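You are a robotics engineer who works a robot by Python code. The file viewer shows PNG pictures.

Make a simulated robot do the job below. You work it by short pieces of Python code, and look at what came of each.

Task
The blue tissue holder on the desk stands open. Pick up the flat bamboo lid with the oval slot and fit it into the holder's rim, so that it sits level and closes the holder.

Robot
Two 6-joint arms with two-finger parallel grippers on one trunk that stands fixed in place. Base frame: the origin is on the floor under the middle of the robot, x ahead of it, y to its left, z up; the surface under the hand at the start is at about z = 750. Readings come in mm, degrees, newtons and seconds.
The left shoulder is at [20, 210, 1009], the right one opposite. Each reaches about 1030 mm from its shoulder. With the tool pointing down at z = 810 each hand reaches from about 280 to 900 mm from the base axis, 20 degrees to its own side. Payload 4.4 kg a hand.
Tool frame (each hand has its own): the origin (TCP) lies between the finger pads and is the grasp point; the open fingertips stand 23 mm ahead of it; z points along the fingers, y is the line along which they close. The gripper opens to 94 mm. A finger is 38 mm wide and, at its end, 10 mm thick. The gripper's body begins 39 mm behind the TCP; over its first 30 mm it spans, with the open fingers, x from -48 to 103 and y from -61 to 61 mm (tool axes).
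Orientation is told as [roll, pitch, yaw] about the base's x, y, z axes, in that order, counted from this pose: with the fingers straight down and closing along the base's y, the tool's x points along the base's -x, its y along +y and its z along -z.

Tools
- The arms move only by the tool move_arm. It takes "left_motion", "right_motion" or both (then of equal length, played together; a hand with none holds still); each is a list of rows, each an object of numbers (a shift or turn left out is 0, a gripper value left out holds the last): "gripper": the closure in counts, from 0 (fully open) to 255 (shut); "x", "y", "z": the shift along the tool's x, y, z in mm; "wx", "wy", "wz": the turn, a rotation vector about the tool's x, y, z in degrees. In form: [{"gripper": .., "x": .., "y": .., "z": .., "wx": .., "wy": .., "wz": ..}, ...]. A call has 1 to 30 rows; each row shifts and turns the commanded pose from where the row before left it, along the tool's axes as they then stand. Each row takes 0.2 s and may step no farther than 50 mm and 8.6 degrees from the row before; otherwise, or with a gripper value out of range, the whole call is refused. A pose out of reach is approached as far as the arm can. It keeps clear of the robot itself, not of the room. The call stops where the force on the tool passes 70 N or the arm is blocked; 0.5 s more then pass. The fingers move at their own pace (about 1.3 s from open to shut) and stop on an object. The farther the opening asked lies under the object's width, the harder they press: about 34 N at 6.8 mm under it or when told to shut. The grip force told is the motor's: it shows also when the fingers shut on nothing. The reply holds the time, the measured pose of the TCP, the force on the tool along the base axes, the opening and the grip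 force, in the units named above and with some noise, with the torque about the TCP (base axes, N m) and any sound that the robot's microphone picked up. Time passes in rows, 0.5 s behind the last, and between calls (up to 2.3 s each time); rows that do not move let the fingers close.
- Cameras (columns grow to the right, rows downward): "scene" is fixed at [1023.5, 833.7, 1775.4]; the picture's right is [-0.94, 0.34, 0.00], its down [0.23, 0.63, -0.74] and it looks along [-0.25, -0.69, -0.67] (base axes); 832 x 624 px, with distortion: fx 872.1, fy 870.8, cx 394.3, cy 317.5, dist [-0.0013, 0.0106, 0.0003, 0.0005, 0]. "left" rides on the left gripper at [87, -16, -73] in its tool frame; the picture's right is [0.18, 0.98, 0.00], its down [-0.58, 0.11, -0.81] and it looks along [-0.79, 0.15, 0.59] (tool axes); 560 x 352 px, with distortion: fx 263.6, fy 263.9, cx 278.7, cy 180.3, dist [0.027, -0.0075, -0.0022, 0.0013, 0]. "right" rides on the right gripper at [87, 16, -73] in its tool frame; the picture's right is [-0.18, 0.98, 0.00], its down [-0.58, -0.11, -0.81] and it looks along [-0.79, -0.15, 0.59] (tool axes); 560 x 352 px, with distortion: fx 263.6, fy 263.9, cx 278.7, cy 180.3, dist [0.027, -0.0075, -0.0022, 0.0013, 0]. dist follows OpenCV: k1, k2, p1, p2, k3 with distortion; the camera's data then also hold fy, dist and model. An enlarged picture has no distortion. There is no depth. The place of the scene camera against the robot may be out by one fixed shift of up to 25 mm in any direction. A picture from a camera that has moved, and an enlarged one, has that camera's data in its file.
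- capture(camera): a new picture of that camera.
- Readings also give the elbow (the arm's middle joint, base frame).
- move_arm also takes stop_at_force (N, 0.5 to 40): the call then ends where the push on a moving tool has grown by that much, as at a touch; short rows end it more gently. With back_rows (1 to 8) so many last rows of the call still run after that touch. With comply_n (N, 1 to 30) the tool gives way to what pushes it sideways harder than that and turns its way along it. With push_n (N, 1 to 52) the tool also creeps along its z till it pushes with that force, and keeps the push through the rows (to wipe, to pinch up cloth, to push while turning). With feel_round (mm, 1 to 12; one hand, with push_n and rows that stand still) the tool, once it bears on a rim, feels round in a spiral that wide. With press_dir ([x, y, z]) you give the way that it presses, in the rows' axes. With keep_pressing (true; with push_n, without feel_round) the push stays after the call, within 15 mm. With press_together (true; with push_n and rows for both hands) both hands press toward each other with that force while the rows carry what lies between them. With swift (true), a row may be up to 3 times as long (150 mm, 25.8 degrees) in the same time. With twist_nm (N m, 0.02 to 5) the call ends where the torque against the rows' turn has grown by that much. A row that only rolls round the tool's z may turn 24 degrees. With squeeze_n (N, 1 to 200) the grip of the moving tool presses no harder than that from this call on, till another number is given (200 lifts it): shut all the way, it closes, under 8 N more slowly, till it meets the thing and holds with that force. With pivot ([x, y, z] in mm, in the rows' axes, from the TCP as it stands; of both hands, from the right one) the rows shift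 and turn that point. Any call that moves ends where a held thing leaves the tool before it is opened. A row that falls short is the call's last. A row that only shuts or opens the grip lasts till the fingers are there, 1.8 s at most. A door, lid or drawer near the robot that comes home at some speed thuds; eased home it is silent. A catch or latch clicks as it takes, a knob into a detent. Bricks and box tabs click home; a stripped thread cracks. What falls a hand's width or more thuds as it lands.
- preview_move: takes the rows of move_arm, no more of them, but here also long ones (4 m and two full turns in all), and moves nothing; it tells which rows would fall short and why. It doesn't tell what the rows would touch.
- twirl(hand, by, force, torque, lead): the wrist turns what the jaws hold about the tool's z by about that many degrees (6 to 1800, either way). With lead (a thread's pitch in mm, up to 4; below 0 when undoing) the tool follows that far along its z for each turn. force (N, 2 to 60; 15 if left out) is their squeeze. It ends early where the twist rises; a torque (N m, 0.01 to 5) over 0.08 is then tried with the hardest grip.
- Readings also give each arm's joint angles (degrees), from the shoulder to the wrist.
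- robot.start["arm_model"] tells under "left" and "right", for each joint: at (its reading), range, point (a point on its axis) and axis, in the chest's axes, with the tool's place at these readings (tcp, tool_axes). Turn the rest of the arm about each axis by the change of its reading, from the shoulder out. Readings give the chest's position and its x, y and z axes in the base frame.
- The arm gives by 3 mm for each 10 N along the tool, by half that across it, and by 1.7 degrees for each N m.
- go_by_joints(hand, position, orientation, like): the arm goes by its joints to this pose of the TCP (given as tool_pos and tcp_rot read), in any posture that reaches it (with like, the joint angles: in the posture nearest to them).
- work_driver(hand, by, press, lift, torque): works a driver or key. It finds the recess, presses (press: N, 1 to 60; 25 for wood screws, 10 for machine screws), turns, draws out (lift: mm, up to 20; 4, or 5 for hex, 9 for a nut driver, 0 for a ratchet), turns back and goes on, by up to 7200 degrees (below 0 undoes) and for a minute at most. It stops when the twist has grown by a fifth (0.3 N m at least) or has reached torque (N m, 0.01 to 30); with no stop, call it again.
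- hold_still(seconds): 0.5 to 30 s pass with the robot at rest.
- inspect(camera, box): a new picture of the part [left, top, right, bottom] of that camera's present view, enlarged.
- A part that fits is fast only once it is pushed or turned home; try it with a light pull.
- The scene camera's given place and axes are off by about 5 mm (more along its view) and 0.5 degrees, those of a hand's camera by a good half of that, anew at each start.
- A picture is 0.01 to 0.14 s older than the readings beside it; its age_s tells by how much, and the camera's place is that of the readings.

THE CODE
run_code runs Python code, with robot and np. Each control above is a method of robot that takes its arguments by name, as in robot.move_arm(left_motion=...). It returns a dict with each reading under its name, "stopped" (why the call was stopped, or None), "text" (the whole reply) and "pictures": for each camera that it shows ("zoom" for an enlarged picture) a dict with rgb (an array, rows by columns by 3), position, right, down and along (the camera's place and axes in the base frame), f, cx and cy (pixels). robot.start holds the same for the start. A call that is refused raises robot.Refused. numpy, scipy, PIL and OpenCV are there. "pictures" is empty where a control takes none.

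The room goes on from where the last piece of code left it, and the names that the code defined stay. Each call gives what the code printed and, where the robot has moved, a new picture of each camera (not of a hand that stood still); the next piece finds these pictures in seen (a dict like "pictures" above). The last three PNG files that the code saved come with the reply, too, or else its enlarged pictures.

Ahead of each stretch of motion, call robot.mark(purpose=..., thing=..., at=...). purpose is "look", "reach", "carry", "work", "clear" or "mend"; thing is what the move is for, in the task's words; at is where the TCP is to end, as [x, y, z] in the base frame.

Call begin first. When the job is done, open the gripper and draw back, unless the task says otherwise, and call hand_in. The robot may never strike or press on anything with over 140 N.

Request:
begin()

```text
The code runs in /workdir/runs/start0.
time: 0.0
left_tool_pos: [524.6, 268.1, 1085.7]
left_tcp_rot: [-0.1, 0.0, 0.0]
left_wrist_force: [-0.3, -0.9, 0.2]
left_wrist_torque: [-0.03, 0.0, 0.0]
left_grip_width: 94.2
left_grip_force: 0.1
left_joint angles: [-11.0, 16.1, 0.0, 112.8, -23.5, 57.3, 24.8]
left_elbow: [185.8, 329.9, 1432.7]
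right_tool_pos: [612.8, -200.6, 1120.2]
right_tcp_rot: [0.1, 0.0, 0.0]
right_wrist_force: [-0.4, -0.1, 0.4]
right_wrist_torque: [0.04, -0.02, 0.01]
right_grip_width: 93.8
right_grip_force: 0.1
right_joint angles: [-16.6, 26.6, 0.0, 94.0, -20.9, 66.8, 26.2]
right_elbow: [258.1, -280.5, 1408.0]
chest position: [-0.2, 0.7, 1007.6]
chest axes: [[1.0, 0.0, 0.0], [0.0, 1.0, 0.0], [0.0, 0.0, 1.0]]
at 0 s; pictures: scene, right, left
```

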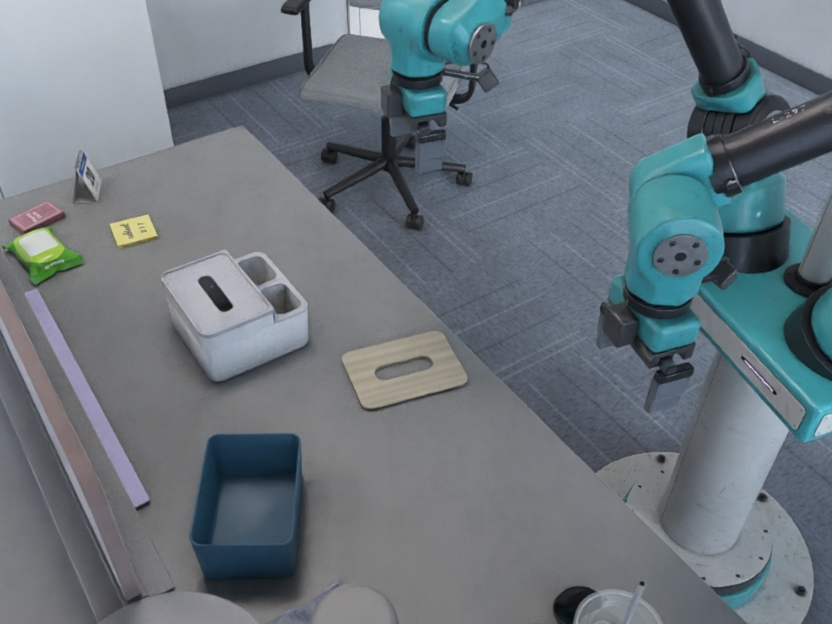

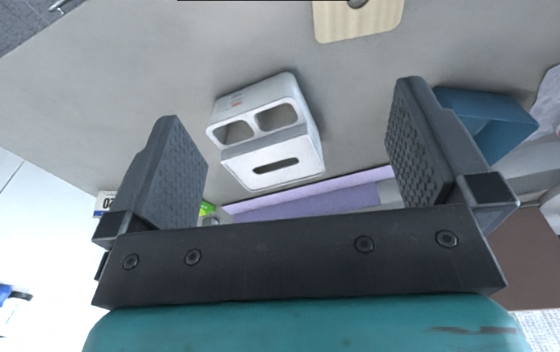

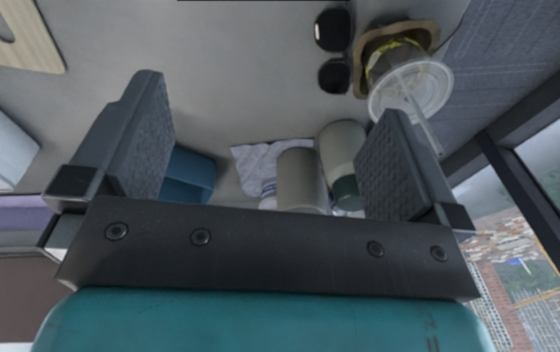

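```python
from PIL import Image
for k,v in robot.start.items():
    if k!='pictures': print(k, v if k!='text' else '')
for c,p in robot.start['pictures'].items():
    print(c,{k:v for k,v in p.items() if k!='rgb'})
a=robot.inspect(camera='scene',box=[325,305,485,425])
b=robot.inspect(camera='scene',box=[140,415,380,595])
A=a['pictures']['zoom'];B=b['pictures']['zoom']
print({k:v for k,v in A.items() if k!='rgb'},A['rgb'].shape)
print({k:v for k,v in B.items() if k!='rgb'},B['rgb'].shape)
```

```text
stopped None
text 
time 0.0
left_tool_pos [524.6, 268.1, 1085.7]
left_tcp_rot [-0.1, 0.0, 0.0]
left_wrist_force [-0.3, -0.9, 0.2]
left_wrist_torque [-0.03, 0.0, 0.0]
left_grip_width 94.2
left_grip_force 0.1
left_joint angles [-11.0, 16.1, 0.0, 112.8, -23.5, 57.3, 24.8]
left_elbow [185.8, 329.9, 1432.7]
right_tool_pos [612.8, -200.6, 1120.2]
right_tcp_rot [0.1, 0.0, 0.0]
right_wrist_force [-0.4, -0.1, 0.4]
right_wrist_torque [0.04, -0.02, 0.01]
right_grip_width 93.8
right_grip_force 0.1
right_joint angles [-16.6, 26.6, 0.0, 94.0, -20.9, 66.8, 26.2]
right_elbow [258.1, -280.5, 1408.0]
chest position [-0.2, 0.7, 1007.6]
chest axes [[1.0, 0.0, 0.0], [0.0, 1.0, 0.0], [0.0, 0.0, 1.0]]
arm_model {'left': {'at': [-10.95, 16.09, 0.0, 112.81, -23.53, 57.35, 24.84], 'range': [[-129.0, 129.0], [-84.0, 118.0], [0.0, 0.0], [2.0, 147.0], [-164.0, 164.0], [-115.0, 115.0], [-172.0, 172.0]], 'point': [[20.0, 148.4, -167.7], [20.0, 209.6, 0.0], [58.2, 248.9, 129.1], [185.9, 329.6, 422.4], [301.8, 294.0, 390.1], [523.9, 268.8, 254.3], [523.9, 268.8, 184.3]], 'axis': [[0.0, 0.3429, 0.9394], [0.19, 0.9223, -0.3367], [0.0, 0.0, 0.0], [0.19, 0.9223, -0.3367], [-0.764, 0.3543, 0.5392], [0.4204, 0.9074, -0.0005], [-0.0002, 0.0006, 1.0]], 'slides': [False, False, False, False, False, False, False], 'tcp':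 [523.9, 268.7, 77.3], 'tool_axes': [[-1.0, 0.0003, -0.0002], [0.0003, 1.0, -0.0006], [0.0002, -0.0006, -1.0]]}, 'right': {'at': [-16.63, 26.61, 0.0, 94.05, -20.95, 66.76, 26.23], 'range': [[-129.0, 129.0], [-84.0, 118.0], [0.0, 0.0], [2.0, 147.0], [-164.0, 164.0], [-115.0, 115.0], [-172.0, 172.0]], 'point': [[20.0, -148.4, -167.7], [20.0, -209.6, 0.0], [80.2, -235.7, 124.0], [255.8, -280.5, 399.6], [373.6, -238.9, 388.1], [612.4, -199.9, 288.7], [612.4, -199.9, 218.7]], 'axis': [[0.0, 0.3429, -0.9394], [-0.2862, 0.9001, 0.3286], [0.0, 0.0, 0.0], [-0.2862, 0.9001, 0.3286], [0.8243, 0.4061, -0.3946], [-0.4419, 0.897, 0.0001], [0.0, 0.0001, -1.0]], 'slides': [False, False, False, False, False, False, False], 'tcp': [612.4, -199.9, 111.7], 'tool_axes': [[-1.0, 0.0, 0.0], [0.0, 1.0, 0.0001], [0.0, 0.0001, -1.0]]}}
scene {'position': array([1023.5,  833.7, 1775.4]), 'right': array([-0.9403,  0.3404,  0.    ]), 'down': array([ 0.2297,  0.6345, -0.738 ]), 'along': array([-0.2512, -0.6939, -0.6748]), 'f': 872.1, 'cx': 394.3, 'cy': 317.5, 'fy': 870.8, 'dist': array([-0.0013,  0.0106,  0.0003,  0.0005,  0.    ]), 'model': 'radial', 'age_s': 0.104}
right {'position': array([ 524. , -184.2, 1193.5]), 'right': array([1.850e-01, 9.827e-01, 1.000e-04]), 'down': array([ 0.5819, -0.1095,  0.8059]), 'along': array([ 0.7919, -0.1491, -0.5921]), 'f': 263.6, 'cx': 278.7, 'cy': 180.3, 'fy': 263.9, 'dist': array([ 0.027 , -0.0075, -0.0022,  0.0013,  0.    ]), 'model': 'radial', 'age_s': 0.051}
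left {'position': array([ 438.2,  251.1, 1158.4]), 'right': array([-0.1836,  0.983 ,  0.001 ]), 'down': array([0.582 , 0.1078, 0.806 ]), 'along': array([ 0.7923,  0.1485, -0.5919]), 'f': 263.6, 'cx': 278.7, 'cy': 180.3, 'fy': 263.9, 'dist': array([ 0.027 , -0.0075, -0.0022,  0.0013,  0.    ]), 'model': 'radial', 'age_s': 0.055}
{'position': array([1023.5,  833.7, 1775.4]), 'right': array([-0.9403,  0.3404,  0.    ]), 'down': array([ 0.2297,  0.6345, -0.738 ]), 'along': array([-0.2512, -0.6939, -0.6748]), 'f': 4534.8, 'cx': 360.3, 'cy': 66.3, 'age_s': 0.104} (627, 832, 3)
{'position': array([1023.5,  833.7, 1775.4]), 'right': array([-0.9403,  0.3404,  0.    ]), 'down': array([ 0.2297,  0.6345, -0.738 ]), 'along': array([-0.2512, -0.6939, -0.6748]), 'f': 3022.2, 'cx': 881.5, 'cy': -337.1, 'age_s': 0.104} (627, 832, 3)
at 0 s; pictures: 002_zoom.png, 003_zoom.png
```

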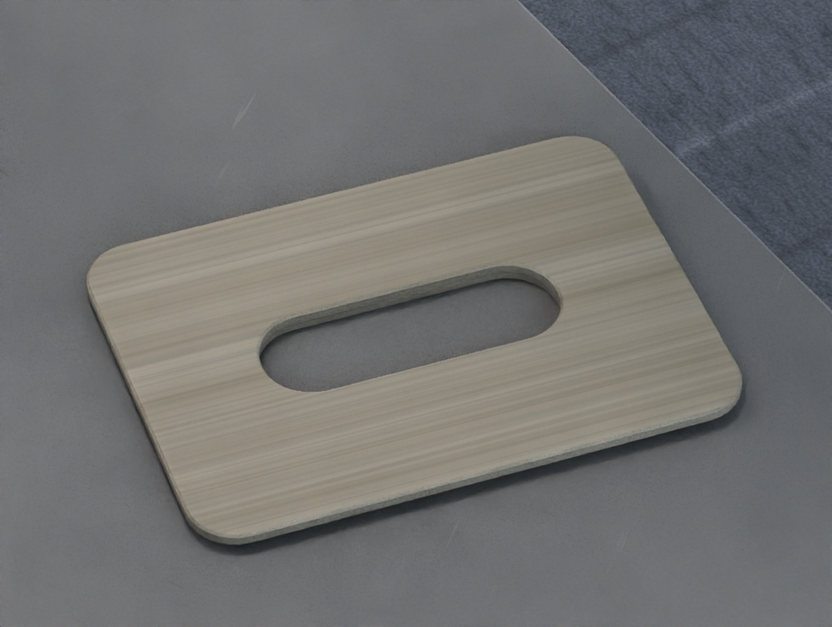

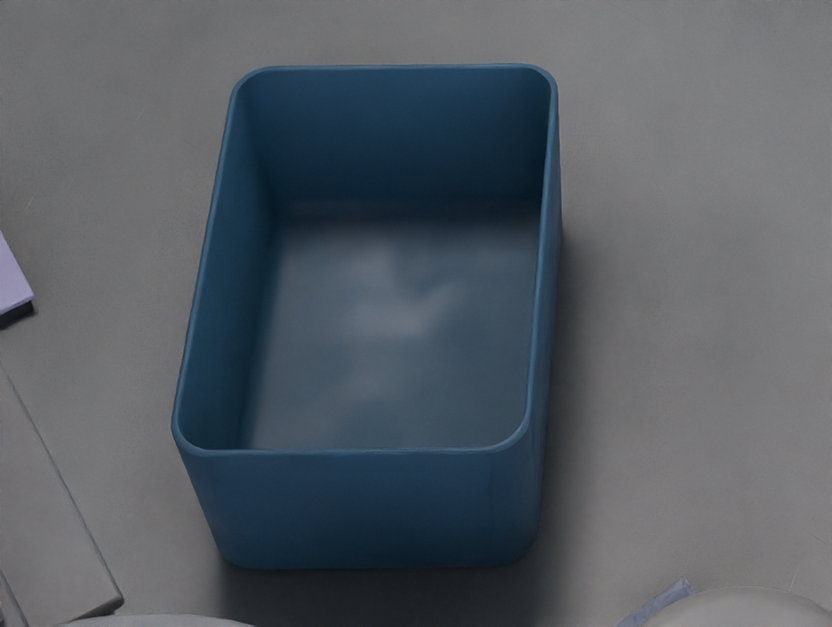

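```python
import cv2
def ray(P,u,v):
    if 'dist' in P and P.get('dist') is not None:
        K=np.array([[P['f'],0,P['cx']],[0,P.get('fy',P['f']),P['cy']],[0,0,1]])
        x,y=cv2.undistortPoints(np.array([[[u,v]]],float),K,np.array(P['dist'],float))[0,0]
    else:
        x=(u-P['cx'])/P['f'];y=(v-P['cy'])/P.get('fy',P['f'])
    d=np.array(P['along'])+x*np.array(P['right'])+y*np.array(P['down'])
    return d/np.linalg.norm(d)
def onz(P,u,v,z):
    d=ray(P,u,v);o=np.array(P['position']);return o+d*(z-o[2])/d[2]
def proj(P,X):
    X=np.atleast_2d(X)-np.array(P['position'])
    c=np.stack([X@np.array(P['right']),X@np.array(P['down']),X@np.array(P['along'])],1)
    K=np.array([[P['f'],0,P['cx']],[0,P.get('fy',P['f']),P['cy']],[0,0,1]])
    d=np.array(P['dist'],float) if P.get('dist') is not None else np.zeros(5)
    return cv2.projectPoints(c,np.zeros(3),np.zeros(3),K,d)[0][:,0]
np.set_printoptions(precision=1,suppress=True)
print('lid')
for uv in [(120,246),(555,137),(615,155),(738,367),(715,409),(245,537),(188,510),(88,287),(259,355),(562,298),(395,290),(425,364)]:
    print(uv,onz(A,*uv,758))
print('holder')
for z in (820,830,840,850):
  print(z,[onz(B,*uv,z) for uv in [(265,66),(525,63),(557,95),(529,425),(490,453),(205,455),(172,425),(230,95)]])
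print([onz(B,*uv,750) for uv in [(250,569),(495,568),(540,525),(563,240)]])
c=robot.inspect(camera='right',box=[290,0,430,80])
d=robot.inspect(camera='left',box=[0,0,120,90])
e=robot.inspect(camera='scene',box=[335,365,415,425])
C=c['pictures']['zoom'];D=d['pictures']['zoom'];E=e['pictures']['zoom']
```

```text
lid
(120, 246) [ 745.7 -158.8  758. ]
(555, 137) [ 596.6 -158.6  758. ]
(615, 155) [ 581.4 -144.   758. ]
(738, 367) [581.7 -42.8 758. ]
(715, 409) [595.4 -28.8 758. ]
(245, 537) [748.  -28.4 758. ]
(188, 510) [760.6 -44.4 758. ]
(88, 287) [ 760.7 -144.7  758. ]
(259, 355) [719.6 -98.2 758. ]
(562, 298) [621.8 -89.2 758. ]
(395, 290) [ 670.1 -110.4  758. ]
(425, 364) [672.5 -77.  758. ]
holder
820 [array([988. ,  -4.9, 820. ]), array([887.6,  29.7, 820. ]), array([879.8,  50.4, 820. ]), array([930.7, 197.1, 820. ]), array([947.2, 203.8, 820. ]), array([1044.9,  169.3,  820. ]), array([1054. ,  152.5,  820. ]), array([1004.3,    5.3,  820. ])]
830 [array([988.3,   3.9, 830. ]), array([889. ,  38.2, 830. ]), array([881.3,  58.6, 830. ]), array([931.7, 203.8, 830. ]), array([948. , 210.4, 830. ]), array([1044.7,  176.2,  830. ]), array([1053.7,  159.6,  830. ]), array([1004.5,   14. ,  830. ])]
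840 [array([988.7,  12.6, 840. ]), array([890.5,  46.6, 840. ]), array([882.8,  66.8, 840. ]), array([932.7, 210.5, 840. ]), array([948.8, 217. , 840. ]), array([1044.5,  183.2,  840. ]), array([1053.3,  166.8,  840. ]), array([1004.7,   22.7,  840. ])]
850 [array([989.1,  21.4, 850. ]), array([891.9,  55. , 850. ]), array([884.3,  75. , 850. ]), array([933.6, 217.1, 850. ]), array([949.6, 223.6, 850. ]), array([1044.3,  190.1,  850. ]), array([1053. ,  173.9,  850. ]), array([1004.9,   31.3,  850. ])]
[array([1039.7,  175.9,  750. ]), array([952.4, 207.1, 750. ]), array([931.5, 195.1, 750. ]), array([887.4,  68.6, 750. ])]
at 0 s; pictures: 004_zoom.png, 005_zoom.png, 006_zoom.png
```

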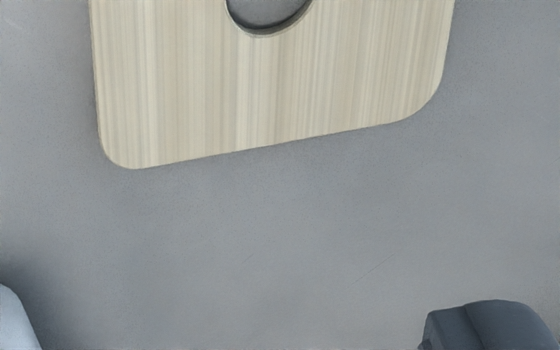

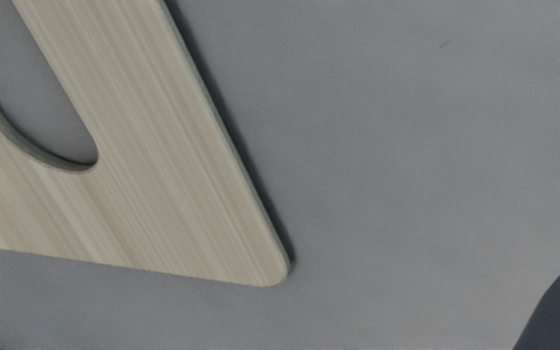

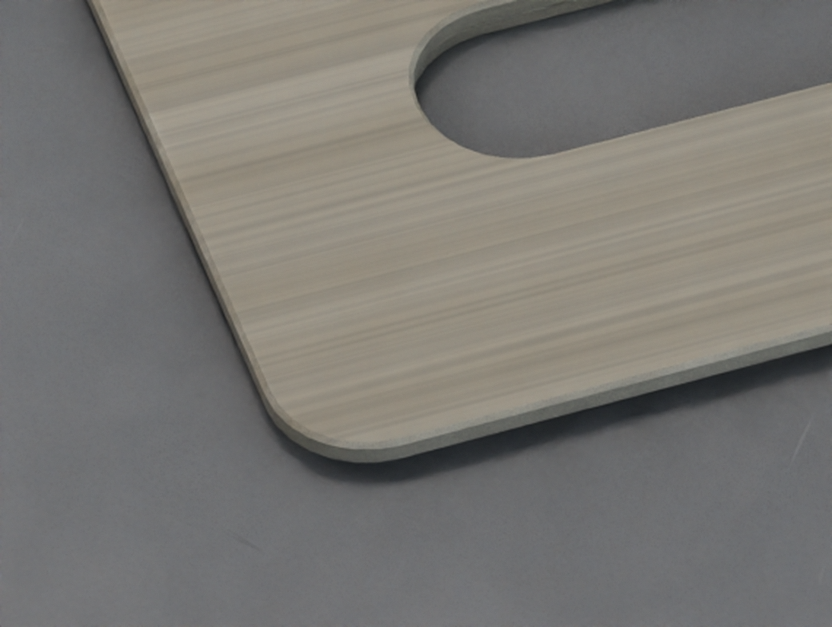

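```python
f1=robot.inspect(camera='scene',box=[590,290,730,420])['pictures']['zoom']
f2=robot.inspect(camera='scene',box=[360,70,500,180])['pictures']['zoom']
f3=robot.inspect(camera='right',box=[410,60,560,180])['pictures']['zoom']
print('right cam lid',[onz(C,*uv,758) for uv in [(90,10),(98,120),(135,169),(390,123),(445,70),(453,5),(262,37)]])
print('left cam lid',[onz(D,*uv,758) for uv in [(165,5),(280,245),(265,286),(5,250),(78,173),(98,150),(15,2)]])
for P,h in ((f1,'left'),(f2,'right')):
    t=np.array(robot.start[h+'_tool_pos'])
    pts=[t+np.array([sx*19,sy*w,-23]) for sy in (1,-1) for w in (47,57) for sx in (1,-1)]
    print(h,proj(P,np.array(pts)).tolist())
```

```text
right cam lid [array([ 690.3, -165.9,  758. ]), array([ 729.2, -166.1,  758. ]), array([ 751. , -152.9,  758. ]), array([751.4, -53.8, 758. ]), array([735.2, -36.1, 758. ]), array([713. , -37.1, 758. ]), array([ 710.9, -104.4,  758. ])]
left cam lid [array([641.8, -41. , 758. ]), array([730.5, -41.9, 758. ]), array([751.9, -56.5, 758. ]), array([ 753.5, -153.8,  758. ]), array([ 712.2, -105.1,  758. ]), array([700.9, -92.3, 758. ]), array([650.1, -90.7, 758. ])]
left [[337.0646032571831, 511.6925153456534], [479.97272143549185, 470.16979762895846], [360.7933578910727, 542.3976208635225], [504.49522990537275, 500.27193782360666], [129.69434384985937, 243.35455178156565], [265.51639965147297, 206.91800705867422], [109.17409072782732, 216.80126033889155], [244.28036863441207, 180.85011993209403]]
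right [[341.8887083207364, 547.3247131708897], [482.66751898073295, 519.2824816417296], [356.2989412586709, 567.9813846720731], [497.75258016261284, 539.6241629922406], [213.91536313153043, 363.87845217936274], [348.6443856731901, 338.5569387706205], [201.04927598010218, 345.4352710776179], [335.1644160557911, 320.3796676766806]]
at 0 s; pictures: 007_zoom.png, 008_zoom.png, 009_zoom.png
```

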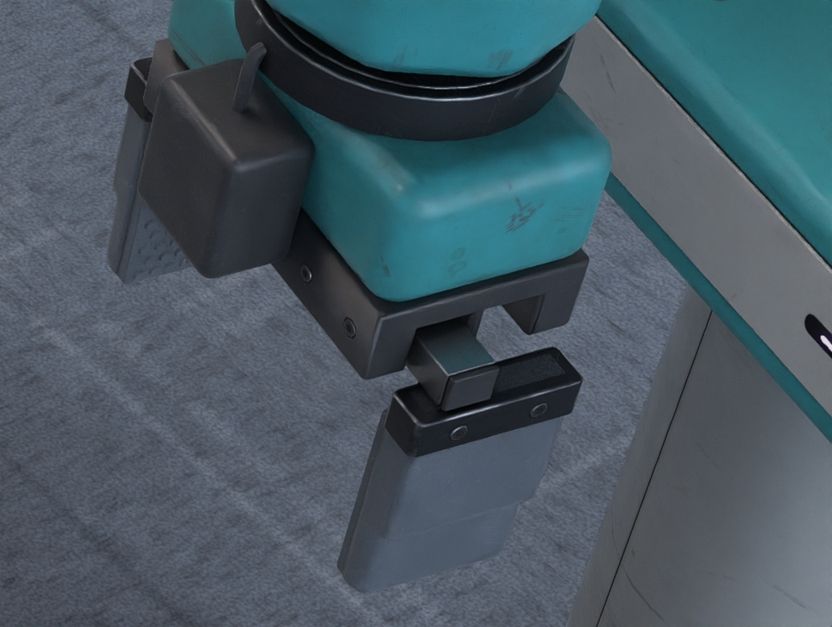

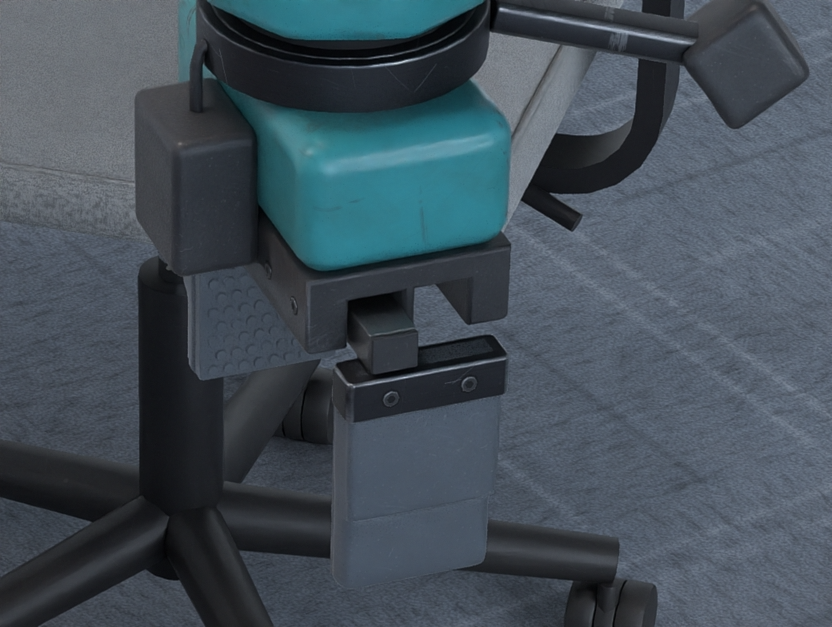

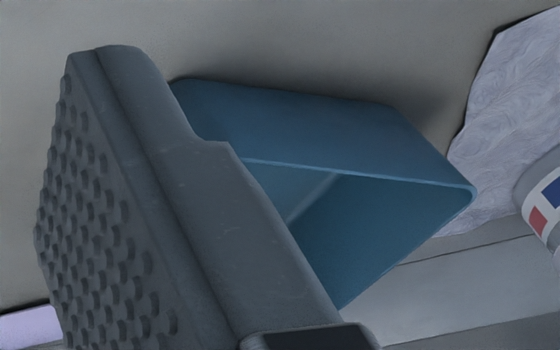

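```python
g1=robot.inspect(camera='scene',box=[180,420,320,525])['pictures']['zoom']
g2=robot.inspect(camera='scene',box=[175,485,315,590])['pictures']['zoom']
g3=robot.inspect(camera='scene',box=[335,318,475,423])['pictures']['zoom']
from scipy.spatial.transform import Rotation as Ro
from scipy.optimize import least_squares
R0=np.diag([-1.,1,-1])
def Rof(rpy): return Ro.from_euler('xyz',rpy,degrees=True).as_matrix()@R0
def rpyof(R): return Ro.from_matrix(R@R0.T).as_euler('xyz',degrees=True)
AM=robot.start['arm_model']['left'];CH=np.array([0,0,1008.5])
def fk(q,full=False):
    R=np.eye(3);t=np.zeros(3);pts=[]
    for i in range(7):
        p=np.array(AM['point'][i]);pts.append(R@p+t+CH)
        ax=np.array(AM['axis'][i])
        if np.linalg.norm(ax)<.5: continue
        Ri=Ro.from_rotvec(ax/np.linalg.norm(ax)*np.radians(q[i]-AM['at'][i])).as_matrix()
        t=R@(p-Ri@p)+t;R=R@Ri
    P=R@np.array(AM['tcp'])+t+CH;RR=R@np.array(AM['tool_axes']).T
    return (P,RR,pts) if full else (P,RR)
def ik(P,R,q0):
    idx=[0,1,3,4,5,6];rg=np.array(AM['range'])[idx]
    def f(x):
        q=np.zeros(7);q[idx]=x;p,r=fk(q)
        return np.r_[p-P,200*Ro.from_matrix(r@R.T).as_rotvec()]
    s=least_squares(f,np.clip(np.array(q0)[idx],rg[:,0]+.01,rg[:,1]-.01),bounds=(rg[:,0],rg[:,1]))
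    q=np.zeros(7);q[idx]=s.x;return q,np.linalg.norm(s.fun)
q0=np.array(AM['at'])
for t in (0,30,35,38,40,43):
    for nm,P,yaw in (('pick',[593,-103,781],-90),('place',[937.5,33,856],-18.5),('hover',[937.5,33,900],-18.5)):
        q,e=ik(np.array(P,float),Rof([0,-t,yaw]),q0);print(t,nm,q,round(e,1),fk(q,True)[2][3])
print(Rof([0,-40,-90]))
```

```text
0 pick [-31.2  63.8   0.   97.  -31.6  34.  -30.2] 0.0 [ 394.5   54.9 1245.4]
0 place [-15.3  87.4   0.   15.5 -21.9  70.9   0.7] 64.8 [ 472.5   86.8 1031.9]
0 hover [-16.2  84.8   0.   15.5 -21.8  73.4   0.6] 66.4 [ 470.8   87.1 1054.7]
30 pick [ -12.8   60.7    0.   105.7 -139.1  -14.9   63.1] 0.0 [ 437.3  186.6 1222.3]
30 place [-14.   85.4   0.   21.7 -20.1  48.7   0.6] 0.0 [ 475.4  101.5 1044. ]
30 hover [-15.   85.2   0.   15.6 -19.   54.9  -0.9] 0.0 [ 473.3   94.5 1048.4]
35 pick [ -13.7   60.4    0.   109.3 -114.4  -16.    39.5] 0.0 [ 434.6  181.5 1226.9]
35 place [-13.6  79.2   0.   37.5 -24.4  34.6   5.9] 0.0 [ 473.9  122.4 1090.6]
35 hover [-14.7  76.7   0.   36.6 -23.3  38.1   5. ] 0.0 [ 469.3  122.3 1112.6]
38 pick [ -13.9   60.4    0.   110.2 -105.4  -18.1   30.7] 0.0 [ 434.4  180.1 1227. ]
38 place [-13.3  77.3   0.   43.1 -27.6  28.2   9.2] 0.0 [ 472.6  130.3 1104.5]
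38 hover [-14.4  74.6   0.   42.4 -25.9  31.7   7.9] 0.0 [ 467.1  130.5 1127.4]
40 pick [ -13.9   60.5    0.   110.6 -101.1  -19.7   26.4] 0.0 [ 434.8  180.1 1226.2]
40 place [-13.1  76.2   0.   46.5 -30.5  24.1  12.1] 0.0 [ 471.8  135.2 1111.7]
40 hover [-14.2  73.5   0.   45.8 -28.2  27.6  10.2] 0.0 [ 465.9  135.3 1135.1]
43 pick [-13.6  60.8   0.  111.  -96.3 -22.4  21.6] 0.0 [ 436.   181.1 1224. ]
43 place [-12.6  74.9   0.   51.4 -37.2  18.1  18.7] 0.0 [ 471.   143.1 1120.6]
43 hover [-13.9  72.1   0.   50.5 -33.   21.7  15. ] 0.0 [ 464.3  142.6 1144.5]
[[-0.   1.   0. ]
 [ 0.8  0.  -0.6]
 [-0.6  0.  -0.8]]
at 0 s; pictures: 010_zoom.png, 011_zoom.png, 012_zoom.png
```

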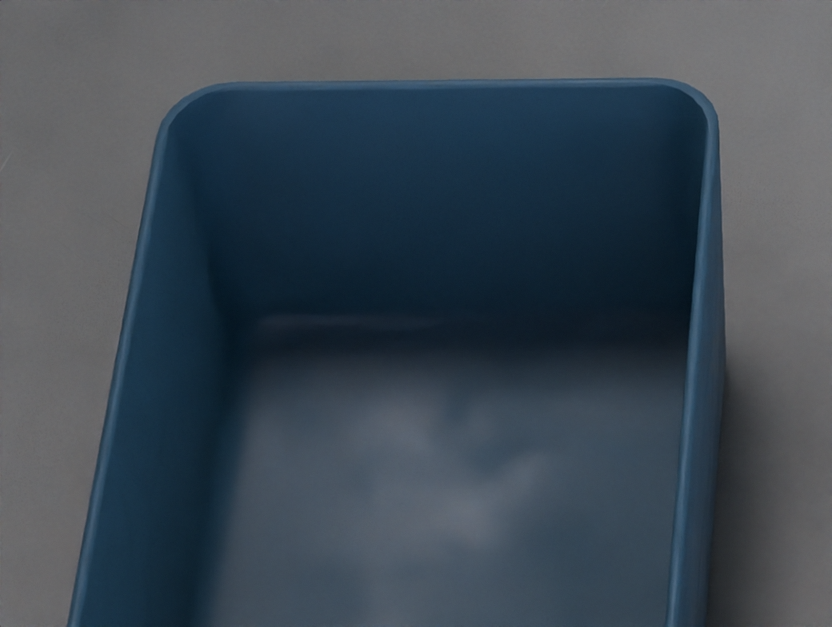

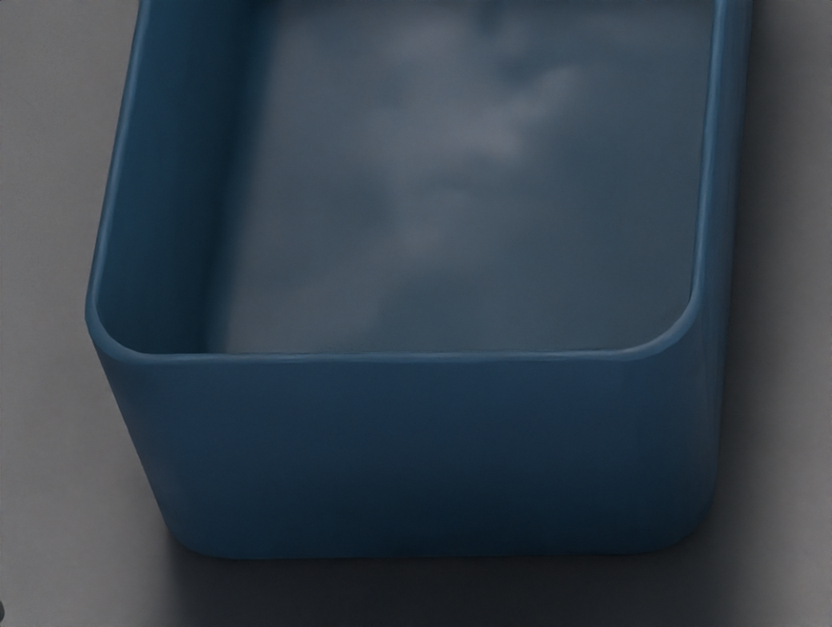

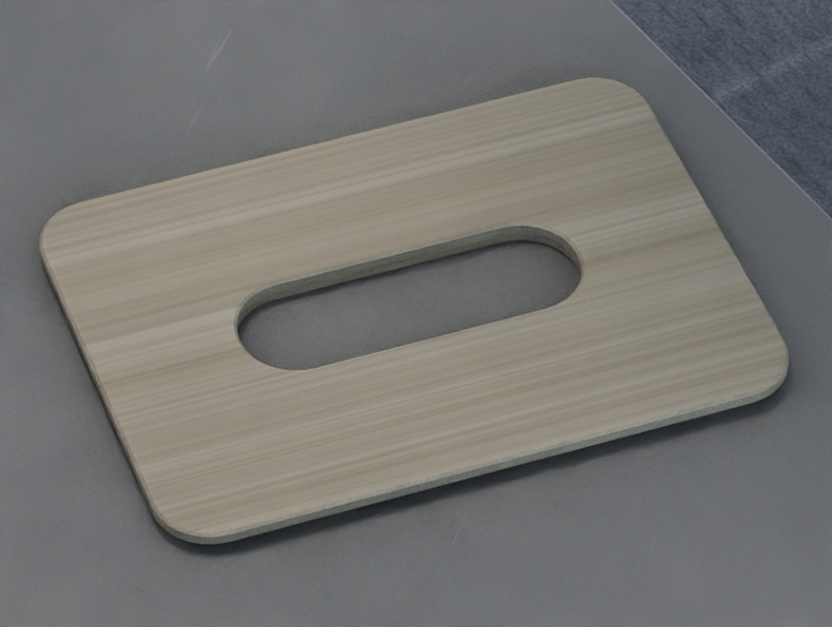

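```python
from scipy.ndimage import map_coordinates, gaussian_filter
def rrect(L,W,r,step=3.):
    pts=[];nr=[]
    a,b=L/2-r,W/2-r
    for k,(cx,cy) in enumerate([(a,b),(-a,b),(-a,-b),(a,-b)]):
        for th in np.radians(np.linspace(0,90,9)+90*k):
            n=np.array([np.cos(th),np.sin(th)]);pts.append(np.array([cx,cy])+r*n);nr.append(n)
        nx,ny=[(-a,b),(-a,-b),(a,-b),(a,b)][k]
        m=40 if k%2==0 else 28
        for s in np.linspace(0,1,m+2)[1:-1]:
            pts.append(np.array([cx,cy])*(1-s)+np.array([nx,ny])*s+r*n);nr.append(n)
    return np.array(pts),np.array(nr)
def sd(p,L,W,r):
    q=np.abs(p)-[L/2-r,W/2-r]
    return np.linalg.norm(np.maximum(q,0),axis=1)+np.minimum(q.max(1),0)-r
def place(p,c,yaw,z,tilt=(0,0)):
    R=Ro.from_euler('xyz',[tilt[0],tilt[1],yaw],degrees=True).as_matrix()
    return np.c_[p,np.zeros(len(p))]@R.T+[c[0],c[1],z]
def edges(P,X,N,feat,rng=8,sign=-1,thr=0.5):
    uv=proj(P,X);u2=proj(P,X+N);T=np.cross([0,0,1],N);u3=proj(P,X+T)
    t=u3-uv;t/=np.linalg.norm(t,axis=1)[:,None];n=np.c_[t[:,1],-t[:,0]];n*=np.sign(((u2-uv)*n).sum(1))[:,None]
    s=np.arange(-rng,rng+.01,.25);out=[];ok=[];H,W=feat.shape
    for p,d in zip(uv,n):
        q=p+s[:,None]*d
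        if q.min()<1 or q[:,0].max()>W-2 or q[:,1].max()>H-2: out.append(p);ok.append(False);continue
        v=map_coordinates(feat,[q[:,1],q[:,0]],order=3,prefilter=False);g=np.gradient(v,s)*sign
        i=g.argmax();out.append(q[i]);ok.append(g[i]>thr and 0<i<len(s)-1)
    return np.array(out),np.array(ok),n
def show(P,curves,name,pts=None,scale=1):
    im=cv2.resize(np.ascontiguousarray(P['rgb']),None,fx=scale,fy=scale,interpolation=cv2.INTER_CUBIC)
    for X,col in curves:
        for u in (proj(P,X)+.5)*scale-.5:
            if abs(u).max()<5000: cv2.circle(im,tuple(int(round(x*16)) for x in u),14,col,-1,cv2.LINE_AA,4)
    Image.fromarray(im).save(name)
def lum(P,s=.8): return gaussian_filter(P['rgb'].astype(float).mean(2),s)
def rb(P,s=.8): 
    x=P['rgb'].astype(float);return gaussian_filter(x[...,0]-x[...,2],s)
def red(P,s=.8): return gaussian_filter(P['rgb'].astype(float)[...,0],s)
def loc(X,c,yaw):
    a=np.radians(yaw);return (X[:,:2]-c)@np.array([[np.cos(a),-np.sin(a)],[np.sin(a),np.cos(a)]])
def fitrr(Ps,x0,z,featf,sign=-1,sel=None,rng=7,fix=None):
    x=np.array(x0,float)
    for it in range(3):
        Q=[]
        for P in Ps:
            p,n=rrect(*x[3:6]);X=place(p,x[:2],x[2],z);N=place(n,(0,0),x[2],0)
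            uv,ok,_=edges(P,X,N,featf(P),rng if it<1 else max(3,rng/2),sign)
            if sel is not None: ok&=sel(p,n)
            Q+=[onz(P,*u,z) for u in uv[ok]]
        Q=np.array(Q)
        def f(y):
            r=sd(loc(Q,y[:2],y[2]),*y[3:6])
            if fix: r=np.r_[r,[30*(y[i]-x0[i]) for i in fix]]
            return r
        s=least_squares(f,x,loss='soft_l1',f_scale=.2);x=s.x
    return x,np.median(abs(s.fun)),len(Q)
np.set_printoptions(precision=2,suppress=True)
lidS=fitrr([g3],[671,-93.7,0,179.5,130,15],758,red);print(lidS)
slotS=fitrr([g3],[671,-93.7,0,98,33,16],758,red,sign=1);print(slotS)
holS=fitrr([g1,g2],[968,106.5,71.3,181,130.5,16],828,red,sign=1,sel=lambda p,n:(n[:,0]<-.1)&(n[:,1]<.5)|(n[:,1]<-.9));print(holS)
x=lidS[0];y=slotS[0]
show(g3,[(place(rrect(*x[3:])[0],x[:2],x[2],758),(255,0,0)),(place(rrect(*y[3:])[0],y[:2],y[2],758),(255,0,0)),(place(rrect(*y[3:])[0],y[:2],y[2],750),(0,255,0)),(place(rrect(*x[3:])[0],x[:2],x[2],754),(0,255,0))],'a.png',scale=1.5)
x=holS[0]
for P,nm in((g1,'b.png'),(g2,'c.png')):
    show(P,[(place(rrect(*x[3:])[0],x[:2],x[2],828),(255,0,0)),(place(rrect(*x[3:])[0],x[:2],x[2],750),(0,255,0))],nm,scale=1.5)
```

```text
(array([671.42, -93.33,  -0.3 , 180.44, 130.95,  16.56]), np.float64(0.04939194915009182), 170)
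(array([671.37, -93.33,  -0.33,  98.14,  33.12,  16.22]), np.float64(0.043347920605633306), 172)
(array([967.45, 105.37,  71.02, 181.98, 130.68,  16.12]), np.float64(0.03876870384966935), 100)
at 0 s; pictures: a.png, b.png, c.png
```

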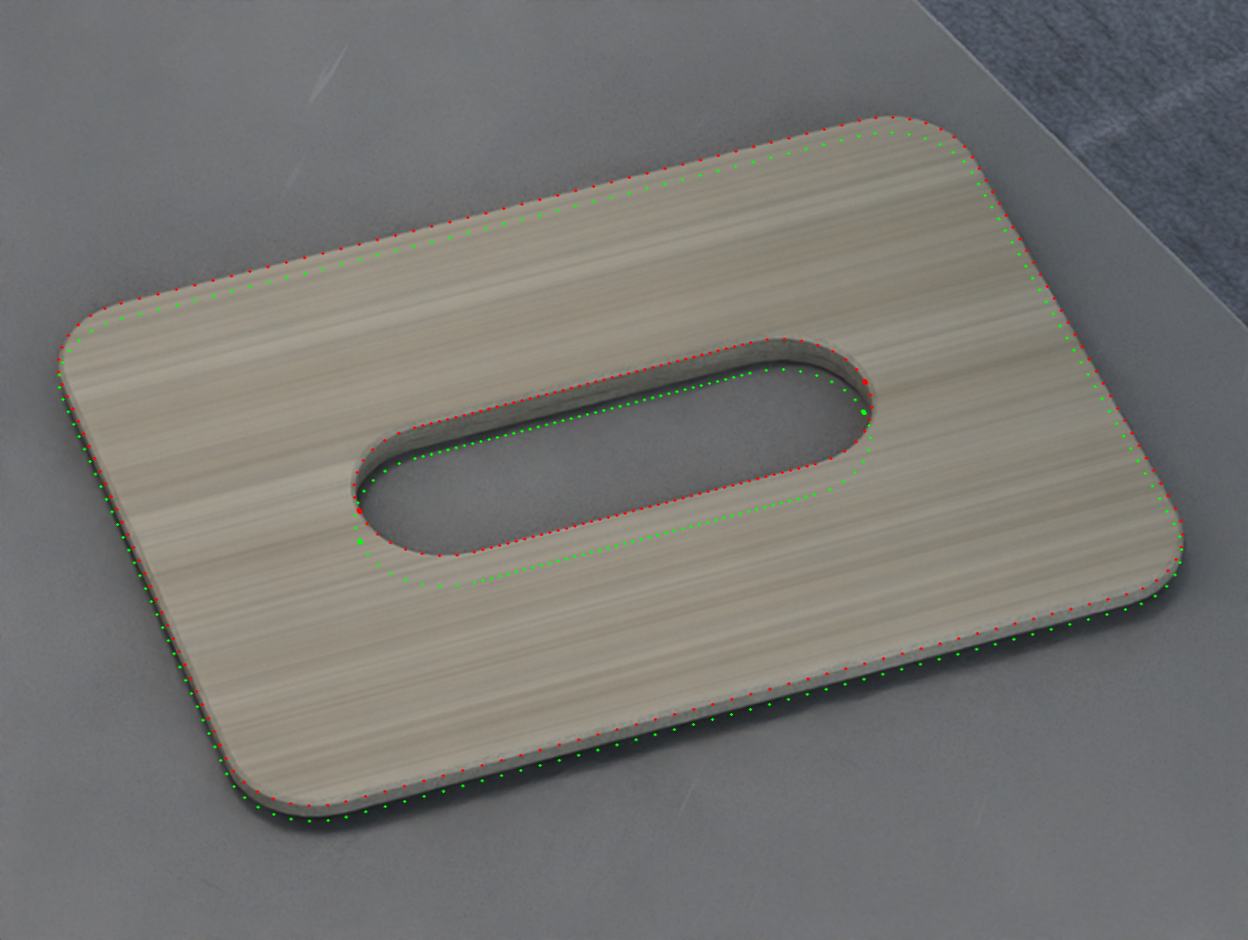

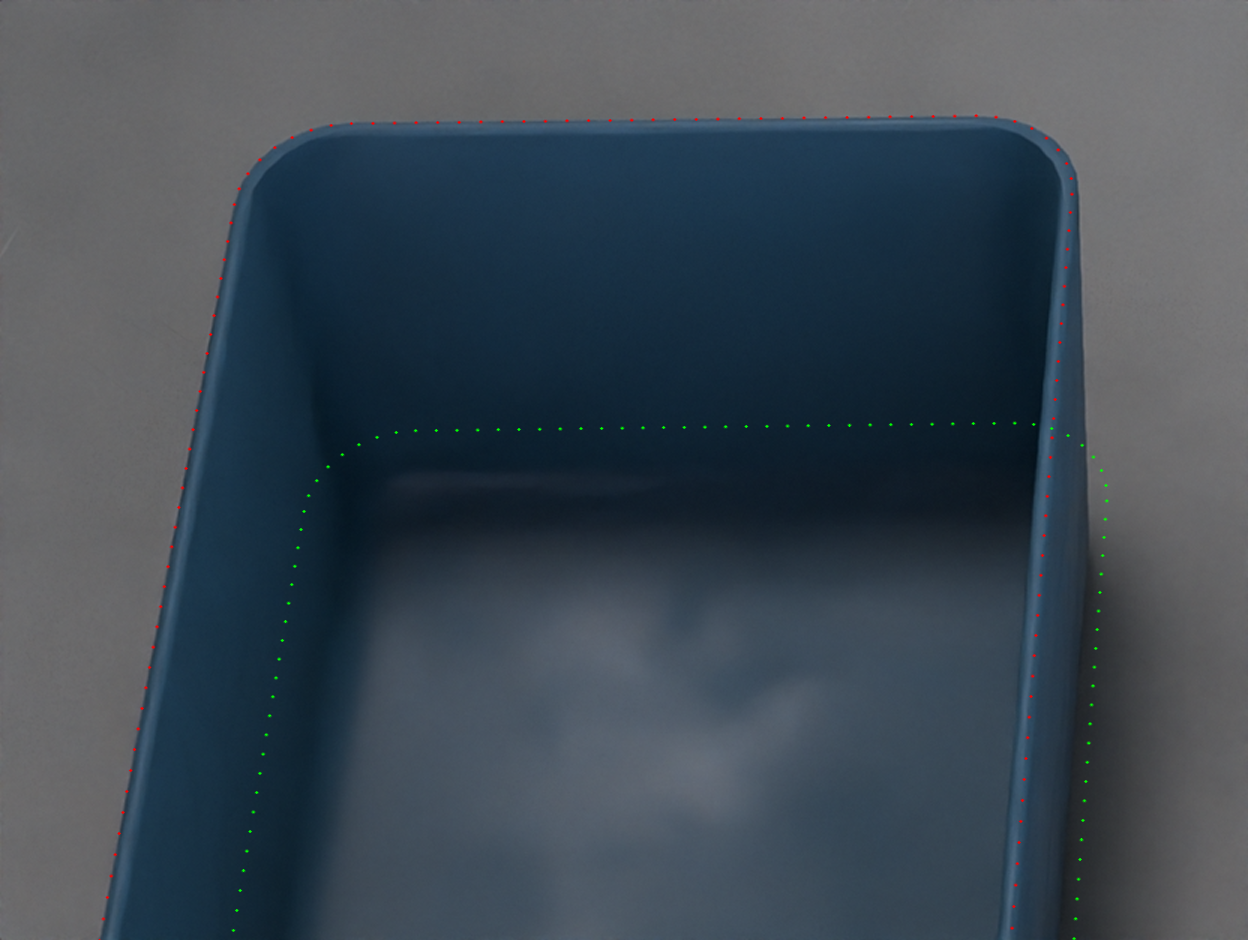

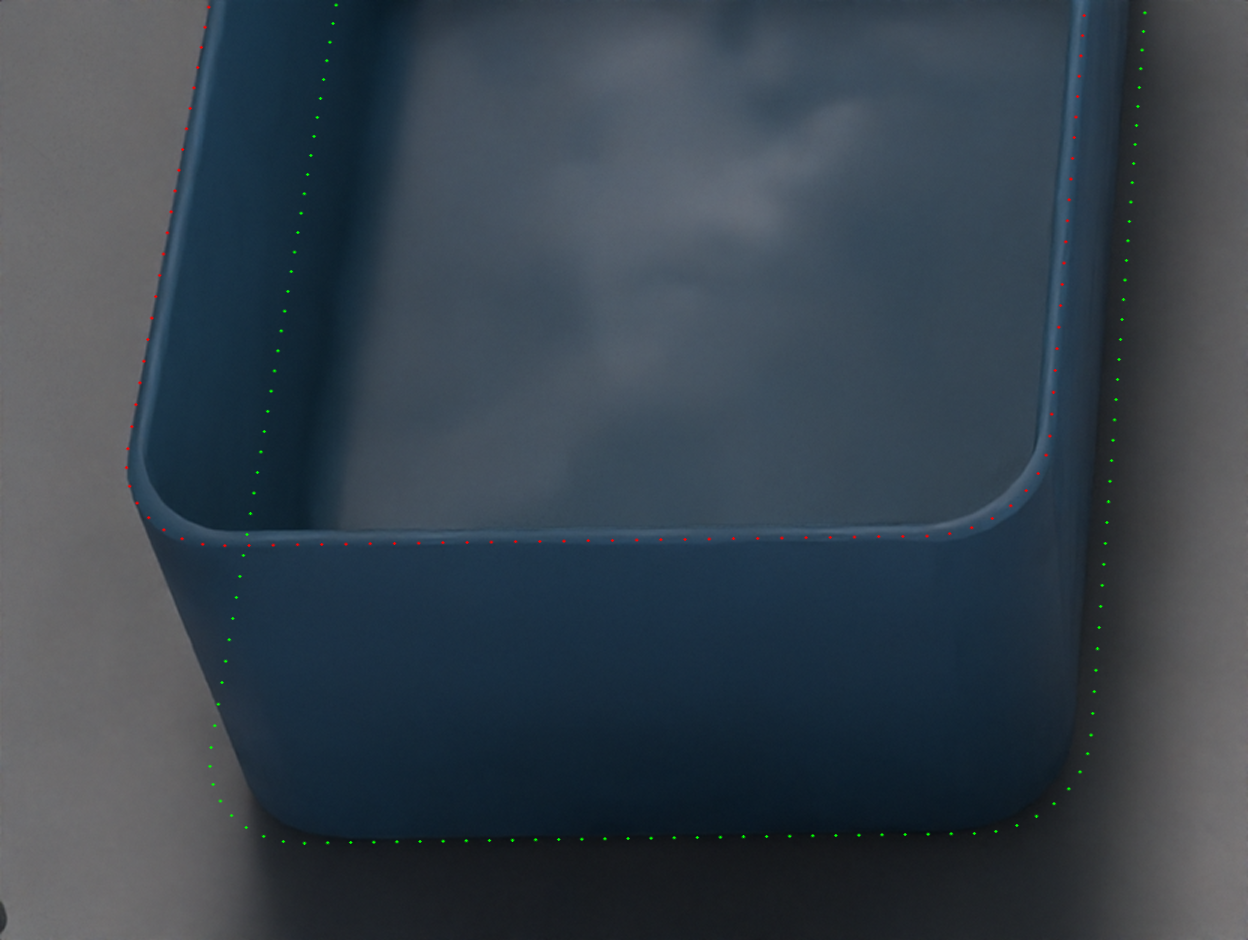

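```python
from scipy.spatial.transform import Slerp
def sm(s): return s*s*(3-2*s)
def track(poses,q):
    out=[]
    for P,R in poses:
        q,e=ik(P,R,q);out.append(np.r_[q,e])
    return np.array(out)
T=38
Ps=np.array(robot.start['left_tool_pos']);Pp=np.array([592,-102,781.])
def path(P0,a0,P1,a1,n,fp=sm,fa=sm):
    return [(P0+(P1-P0)*fp(s),Rof(np.array(a0)+(np.array(a1)-np.array(a0))*fa(s))) for s in np.linspace(0,1,n+1)[1:]]
np.set_printoptions(precision=1,suppress=True,linewidth=150)
p1=path(Ps,[0,0,0],Pp+[0,0,60],[0,-T,-90],20)+path(Pp+[0,0,60],[0,-T,-90],Pp,[0,-T,-90],3)
tr=track(p1,q0);print(tr)
p2=path(Pp,[0,-T,-90],Pp+[0,0,100],[0,-T,-90],3)+path(Pp+[0,0,100],[0,-T,-90],np.array([937.,33,885]),[0,-T,-18.7],20)
print(track(p2,tr[-1,:7]))
```

```text
[[ -11.2   16.3    0.   113.   -23.8   56.8   24.7    0. ]
 [ -11.8   16.7    0.   113.8  -24.4   55.2   24.1    0. ]
 [ -12.7   17.3    0.   115.1  -25.3   52.6   23.2    0. ]
 [ -13.8   18.2    0.   116.6  -26.5   49.2   22.     0. ]
 [ -15.    19.4    0.   118.3  -28.    45.    20.4    0. ]
 [ -16.3   20.9    0.   119.9  -29.7   40.3   18.6    0. ]
 [ -17.5   22.8    0.   121.4  -31.5   35.1   16.3    0. ]
 [ -18.5   25.     0.   122.6  -33.2   29.6   13.6    0. ]
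 [ -19.5   27.6    0.   123.3  -34.4   24.1   10.     0. ]
 [ -20.4   30.5    0.   123.2  -34.1   18.9    4.7    0. ]
 [ -21.4   33.8    0.   121.9  -29.7   14.6   -4.5    0. ]
 [ -22.6   37.3    0.   118.6  -17.3   12.4  -21.4    0. ]
 [ -23.3   41.     0.   113.6    0.    13.1  -43.4    0. ]
 [ -23.3   44.5    0.   108.6   14.3   15.4  -62.4    0. ]
 [ -23.1   47.6    0.   104.3   24.    18.2  -76.3    0. ]
 [ -23.    50.5    0.   100.7   30.    21.2  -86.     0. ]
 [ -22.9   52.9    0.    97.7   33.7   23.9  -92.5    0. ]
 [ -22.9   54.7    0.    95.4   35.7   26.1  -96.6    0. ]
 [ -22.9   55.9    0.    93.9   36.8   27.6  -99.     0. ]
 [ -22.9   56.4    0.    93.4   37.1   28.1  -99.7    0. ]
 [ -22.4   57.8    0.    93.    38.3   27.4 -101.6    0. ]
 [ -21.3   60.6    0.    92.1   40.5   26.3 -105.1    0. ]
 [ -20.7   62.1    0.    91.5   41.6   25.7 -107.     0. ]]
[[ -21.7   59.6    0.    92.5   39.7   26.6 -103.9    0. ]
 [ -23.4   55.1    0.    93.7   36.    28.8  -98.     0. ]
 [ -24.3   52.7    0.    94.    34.    30.1  -94.9    0. ]
 [ -24.2   52.8    0.    93.8   33.9   30.   -94.4    0. ]
 [ -23.8   52.9    0.    93.2   33.6   29.6  -93.2    0. ]
 [ -23.3   53.1    0.    92.3   33.    28.9  -91.2    0. ]
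 [ -22.6   53.4    0.    91.    32.1   28.   -88.4    0. ]
 [ -21.8   53.8    0.    89.4   30.7   27.   -84.7    0. ]
 [ -21.    54.4    0.    87.5   28.9   25.7  -80.1    0. ]
 [ -20.2   55.2    0.    85.4   26.3   24.4  -74.6    0. ]
 [ -19.5   56.1    0.    83.    22.9   23.   -68.     0. ]
 [ -18.8   57.2    0.    80.5   18.5   21.6  -60.2    0. ]
 [ -18.2   58.4    0.    77.8   12.9   20.4  -51.3    0. ]
 [ -17.6   59.9    0.    75.     6.4   19.4  -41.4    0. ]
 [ -16.9   61.5    0.    72.1   -0.9   18.9  -30.9    0. ]
 [ -16.3   63.2    0.    68.8   -8.2   19.   -20.6    0. ]
 [ -15.7   65.2    0.    65.1  -14.7   19.8  -11.4    0. ]
 [ -15.2   67.2    0.    60.9  -19.7   21.4   -4.1    0. ]
 [ -14.8   69.4    0.    56.3  -23.1   23.5    1.3    0. ]
 [ -14.4   71.5    0.    51.7  -25.    25.8    4.8    0. ]
 [ -14.2   73.4    0.    47.4  -25.9   28.     6.8    0. ]
 [ -14.1   74.8    0.    44.2  -26.3   29.7    7.8    0. ]
 [ -14.1   75.3    0.    43.   -26.3   30.3    8.1    0. ]]
at 0 s; pictures: none, as the robot has not moved
```

```python
cmd={'P':np.array(robot.start['left_tool_pos']),'R':Rof([0,0,0])}
def rows_of(poses,grip=None):
    P,R=cmd['P'],cmd['R'];rows=[]
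    for i,(P1,R1) in enumerate(poses):
        d=R.T@(P1-P);w=np.degrees(Ro.from_matrix(R.T@R1).as_rotvec())
        r=dict(x=float(d[0]),y=float(d[1]),z=float(d[2]),wx=float(w[0]),wy=float(w[1]),wz=float(w[2]))
        if grip is not None:
            g=grip[i] if np.ndim(grip) else grip
            if g is not None: r['gripper']=int(round(g))
        rows.append(r);P,R=P1,R1
    return rows
def rep(r):
    print('stopped',r['stopped'])
    for k in ('time','left_tool_pos','left_tcp_rot','left_wrist_force','left_wrist_torque','left_grip_width','left_grip_force','left_joint angles'): print(' ',k,r.get(k))
    extra=[l for l in r['text'].splitlines() if not l.startswith(('left_','right_','time','chest'))]
    print(extra)
def go(poses,grip=None,**kw):
    global last
    last=r=robot.move_arm(left_motion=rows_of(poses,grip),**kw)
    if r['stopped']: cmd['P'],cmd['R']=np.array(r['left_tool_pos']),Rof(r['left_tcp_rot'])
    else: cmd['P'],cmd['R']=poses[-1]
    rep(r);return r
Ppre=np.array([593,-103,835.])
p1=path(cmd['P'],[0,0,0],Ppre,[0,-T,-90.3],24)
print(robot.preview_move(left_motion=rows_of(p1))['text'])
robot.mark(purpose='reach',thing='bamboo lid',at=[593,-103,780])
r=go(p1,grip=np.minimum(85,np.linspace(10,160,24)))
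```

```text
every row is in reach
stopped None
  time 5.2
  left_tool_pos [593.8, -102.3, 834.9]
  left_tcp_rot [-0.1, -37.9, -90.0]
  left_wrist_force [0.6, 0.3, 0.2]
  left_wrist_torque [-0.02, 0.04, 0.02]
  left_grip_width 63.0
  left_grip_force 0.1
  left_joint angles [-22.7, 56.9, 0.0, 93.1, 37.2, 27.9, -100.1]
["left joints allow a turn about the tool's z of: [70.0, -270.0]"]
at 5 s; pictures: scene, left
```

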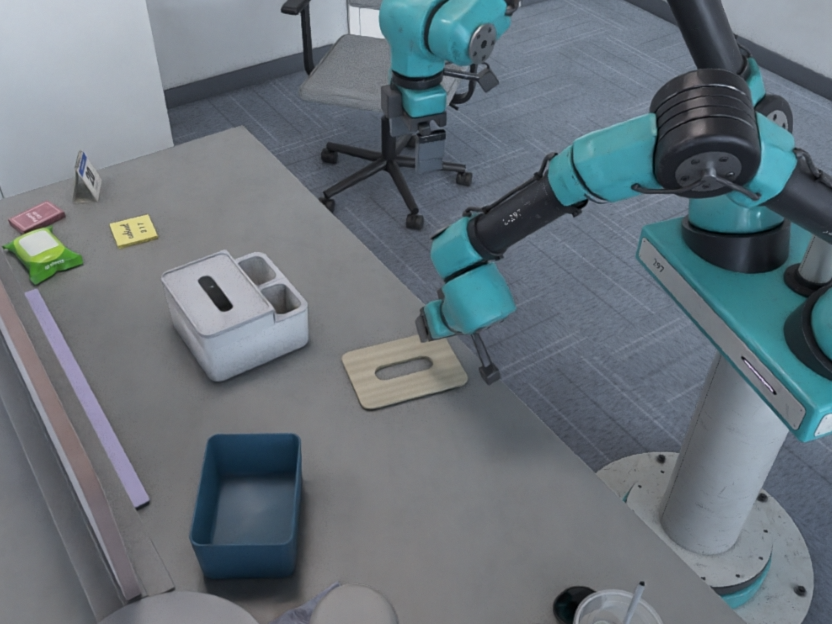

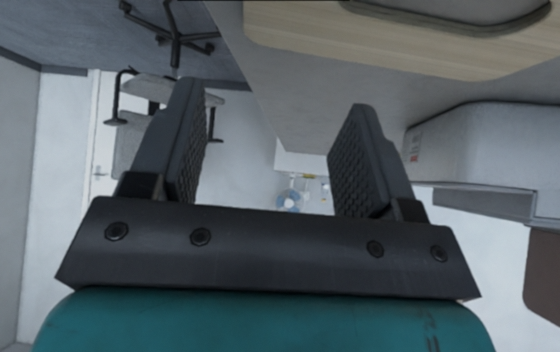

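```python
L1=seen['left'];print({k:v for k,v in L1.items() if k!='rgb'})
h1=robot.inspect(camera='left',box=[230,0,400,107])['pictures']['zoom']
h2=robot.inspect(camera='left',box=[390,0,560,107])['pictures']['zoom']
h3=robot.inspect(camera='left',box=[130,50,410,226])['pictures']['zoom']
lo=rrect(180.2,130.6,16.4)[0];so=rrect(98,33,16.3)[0]
def lidcurves(c,yaw,z,tilt=(0,0)): return [(place(lo,c,yaw,z,tilt),(255,0,0)),(place(so,c,yaw,z,tilt),(255,0,0))]
def toolpts(r,pts): return np.array(r['left_tool_pos'])+np.array(pts)@Rof(r['left_tcp_rot']).T
def fingerpts(r):
    w=r['left_grip_width']/2;pts=[]
    for s in (1,-1):
        for y in (w,w+10):
            pts+=[(19,s*y,z) for z in np.arange(-17,23.1,2)]+[(x,s*y,23) for x in np.arange(-19,19,2)]
    return toolpts(r,pts)
show(h1,lidcurves((662,-103.5),-.3,757),'a.png',scale=2)
show(h2,lidcurves((662,-103.5),-.3,757),'b.png',scale=2)
show(h3,[(fingerpts(last),(255,0,0))],'c.png',scale=2)
```

```text
{'position': array([577.6,  10.5, 838.9]), 'right': array([ 1. ,  0.1, -0.1]), 'down': array([0.1, 0. , 1. ]), 'along': array([ 0.1, -1. ,  0. ]), 'f': 263.6, 'cx': 278.7, 'cy': 180.3, 'fy': 263.9, 'dist': array([ 0., -0., -0.,  0.,  0.]), 'model': 'radial', 'age_s': 0.04}
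at 5 s; pictures: a.png, b.png, c.png
```

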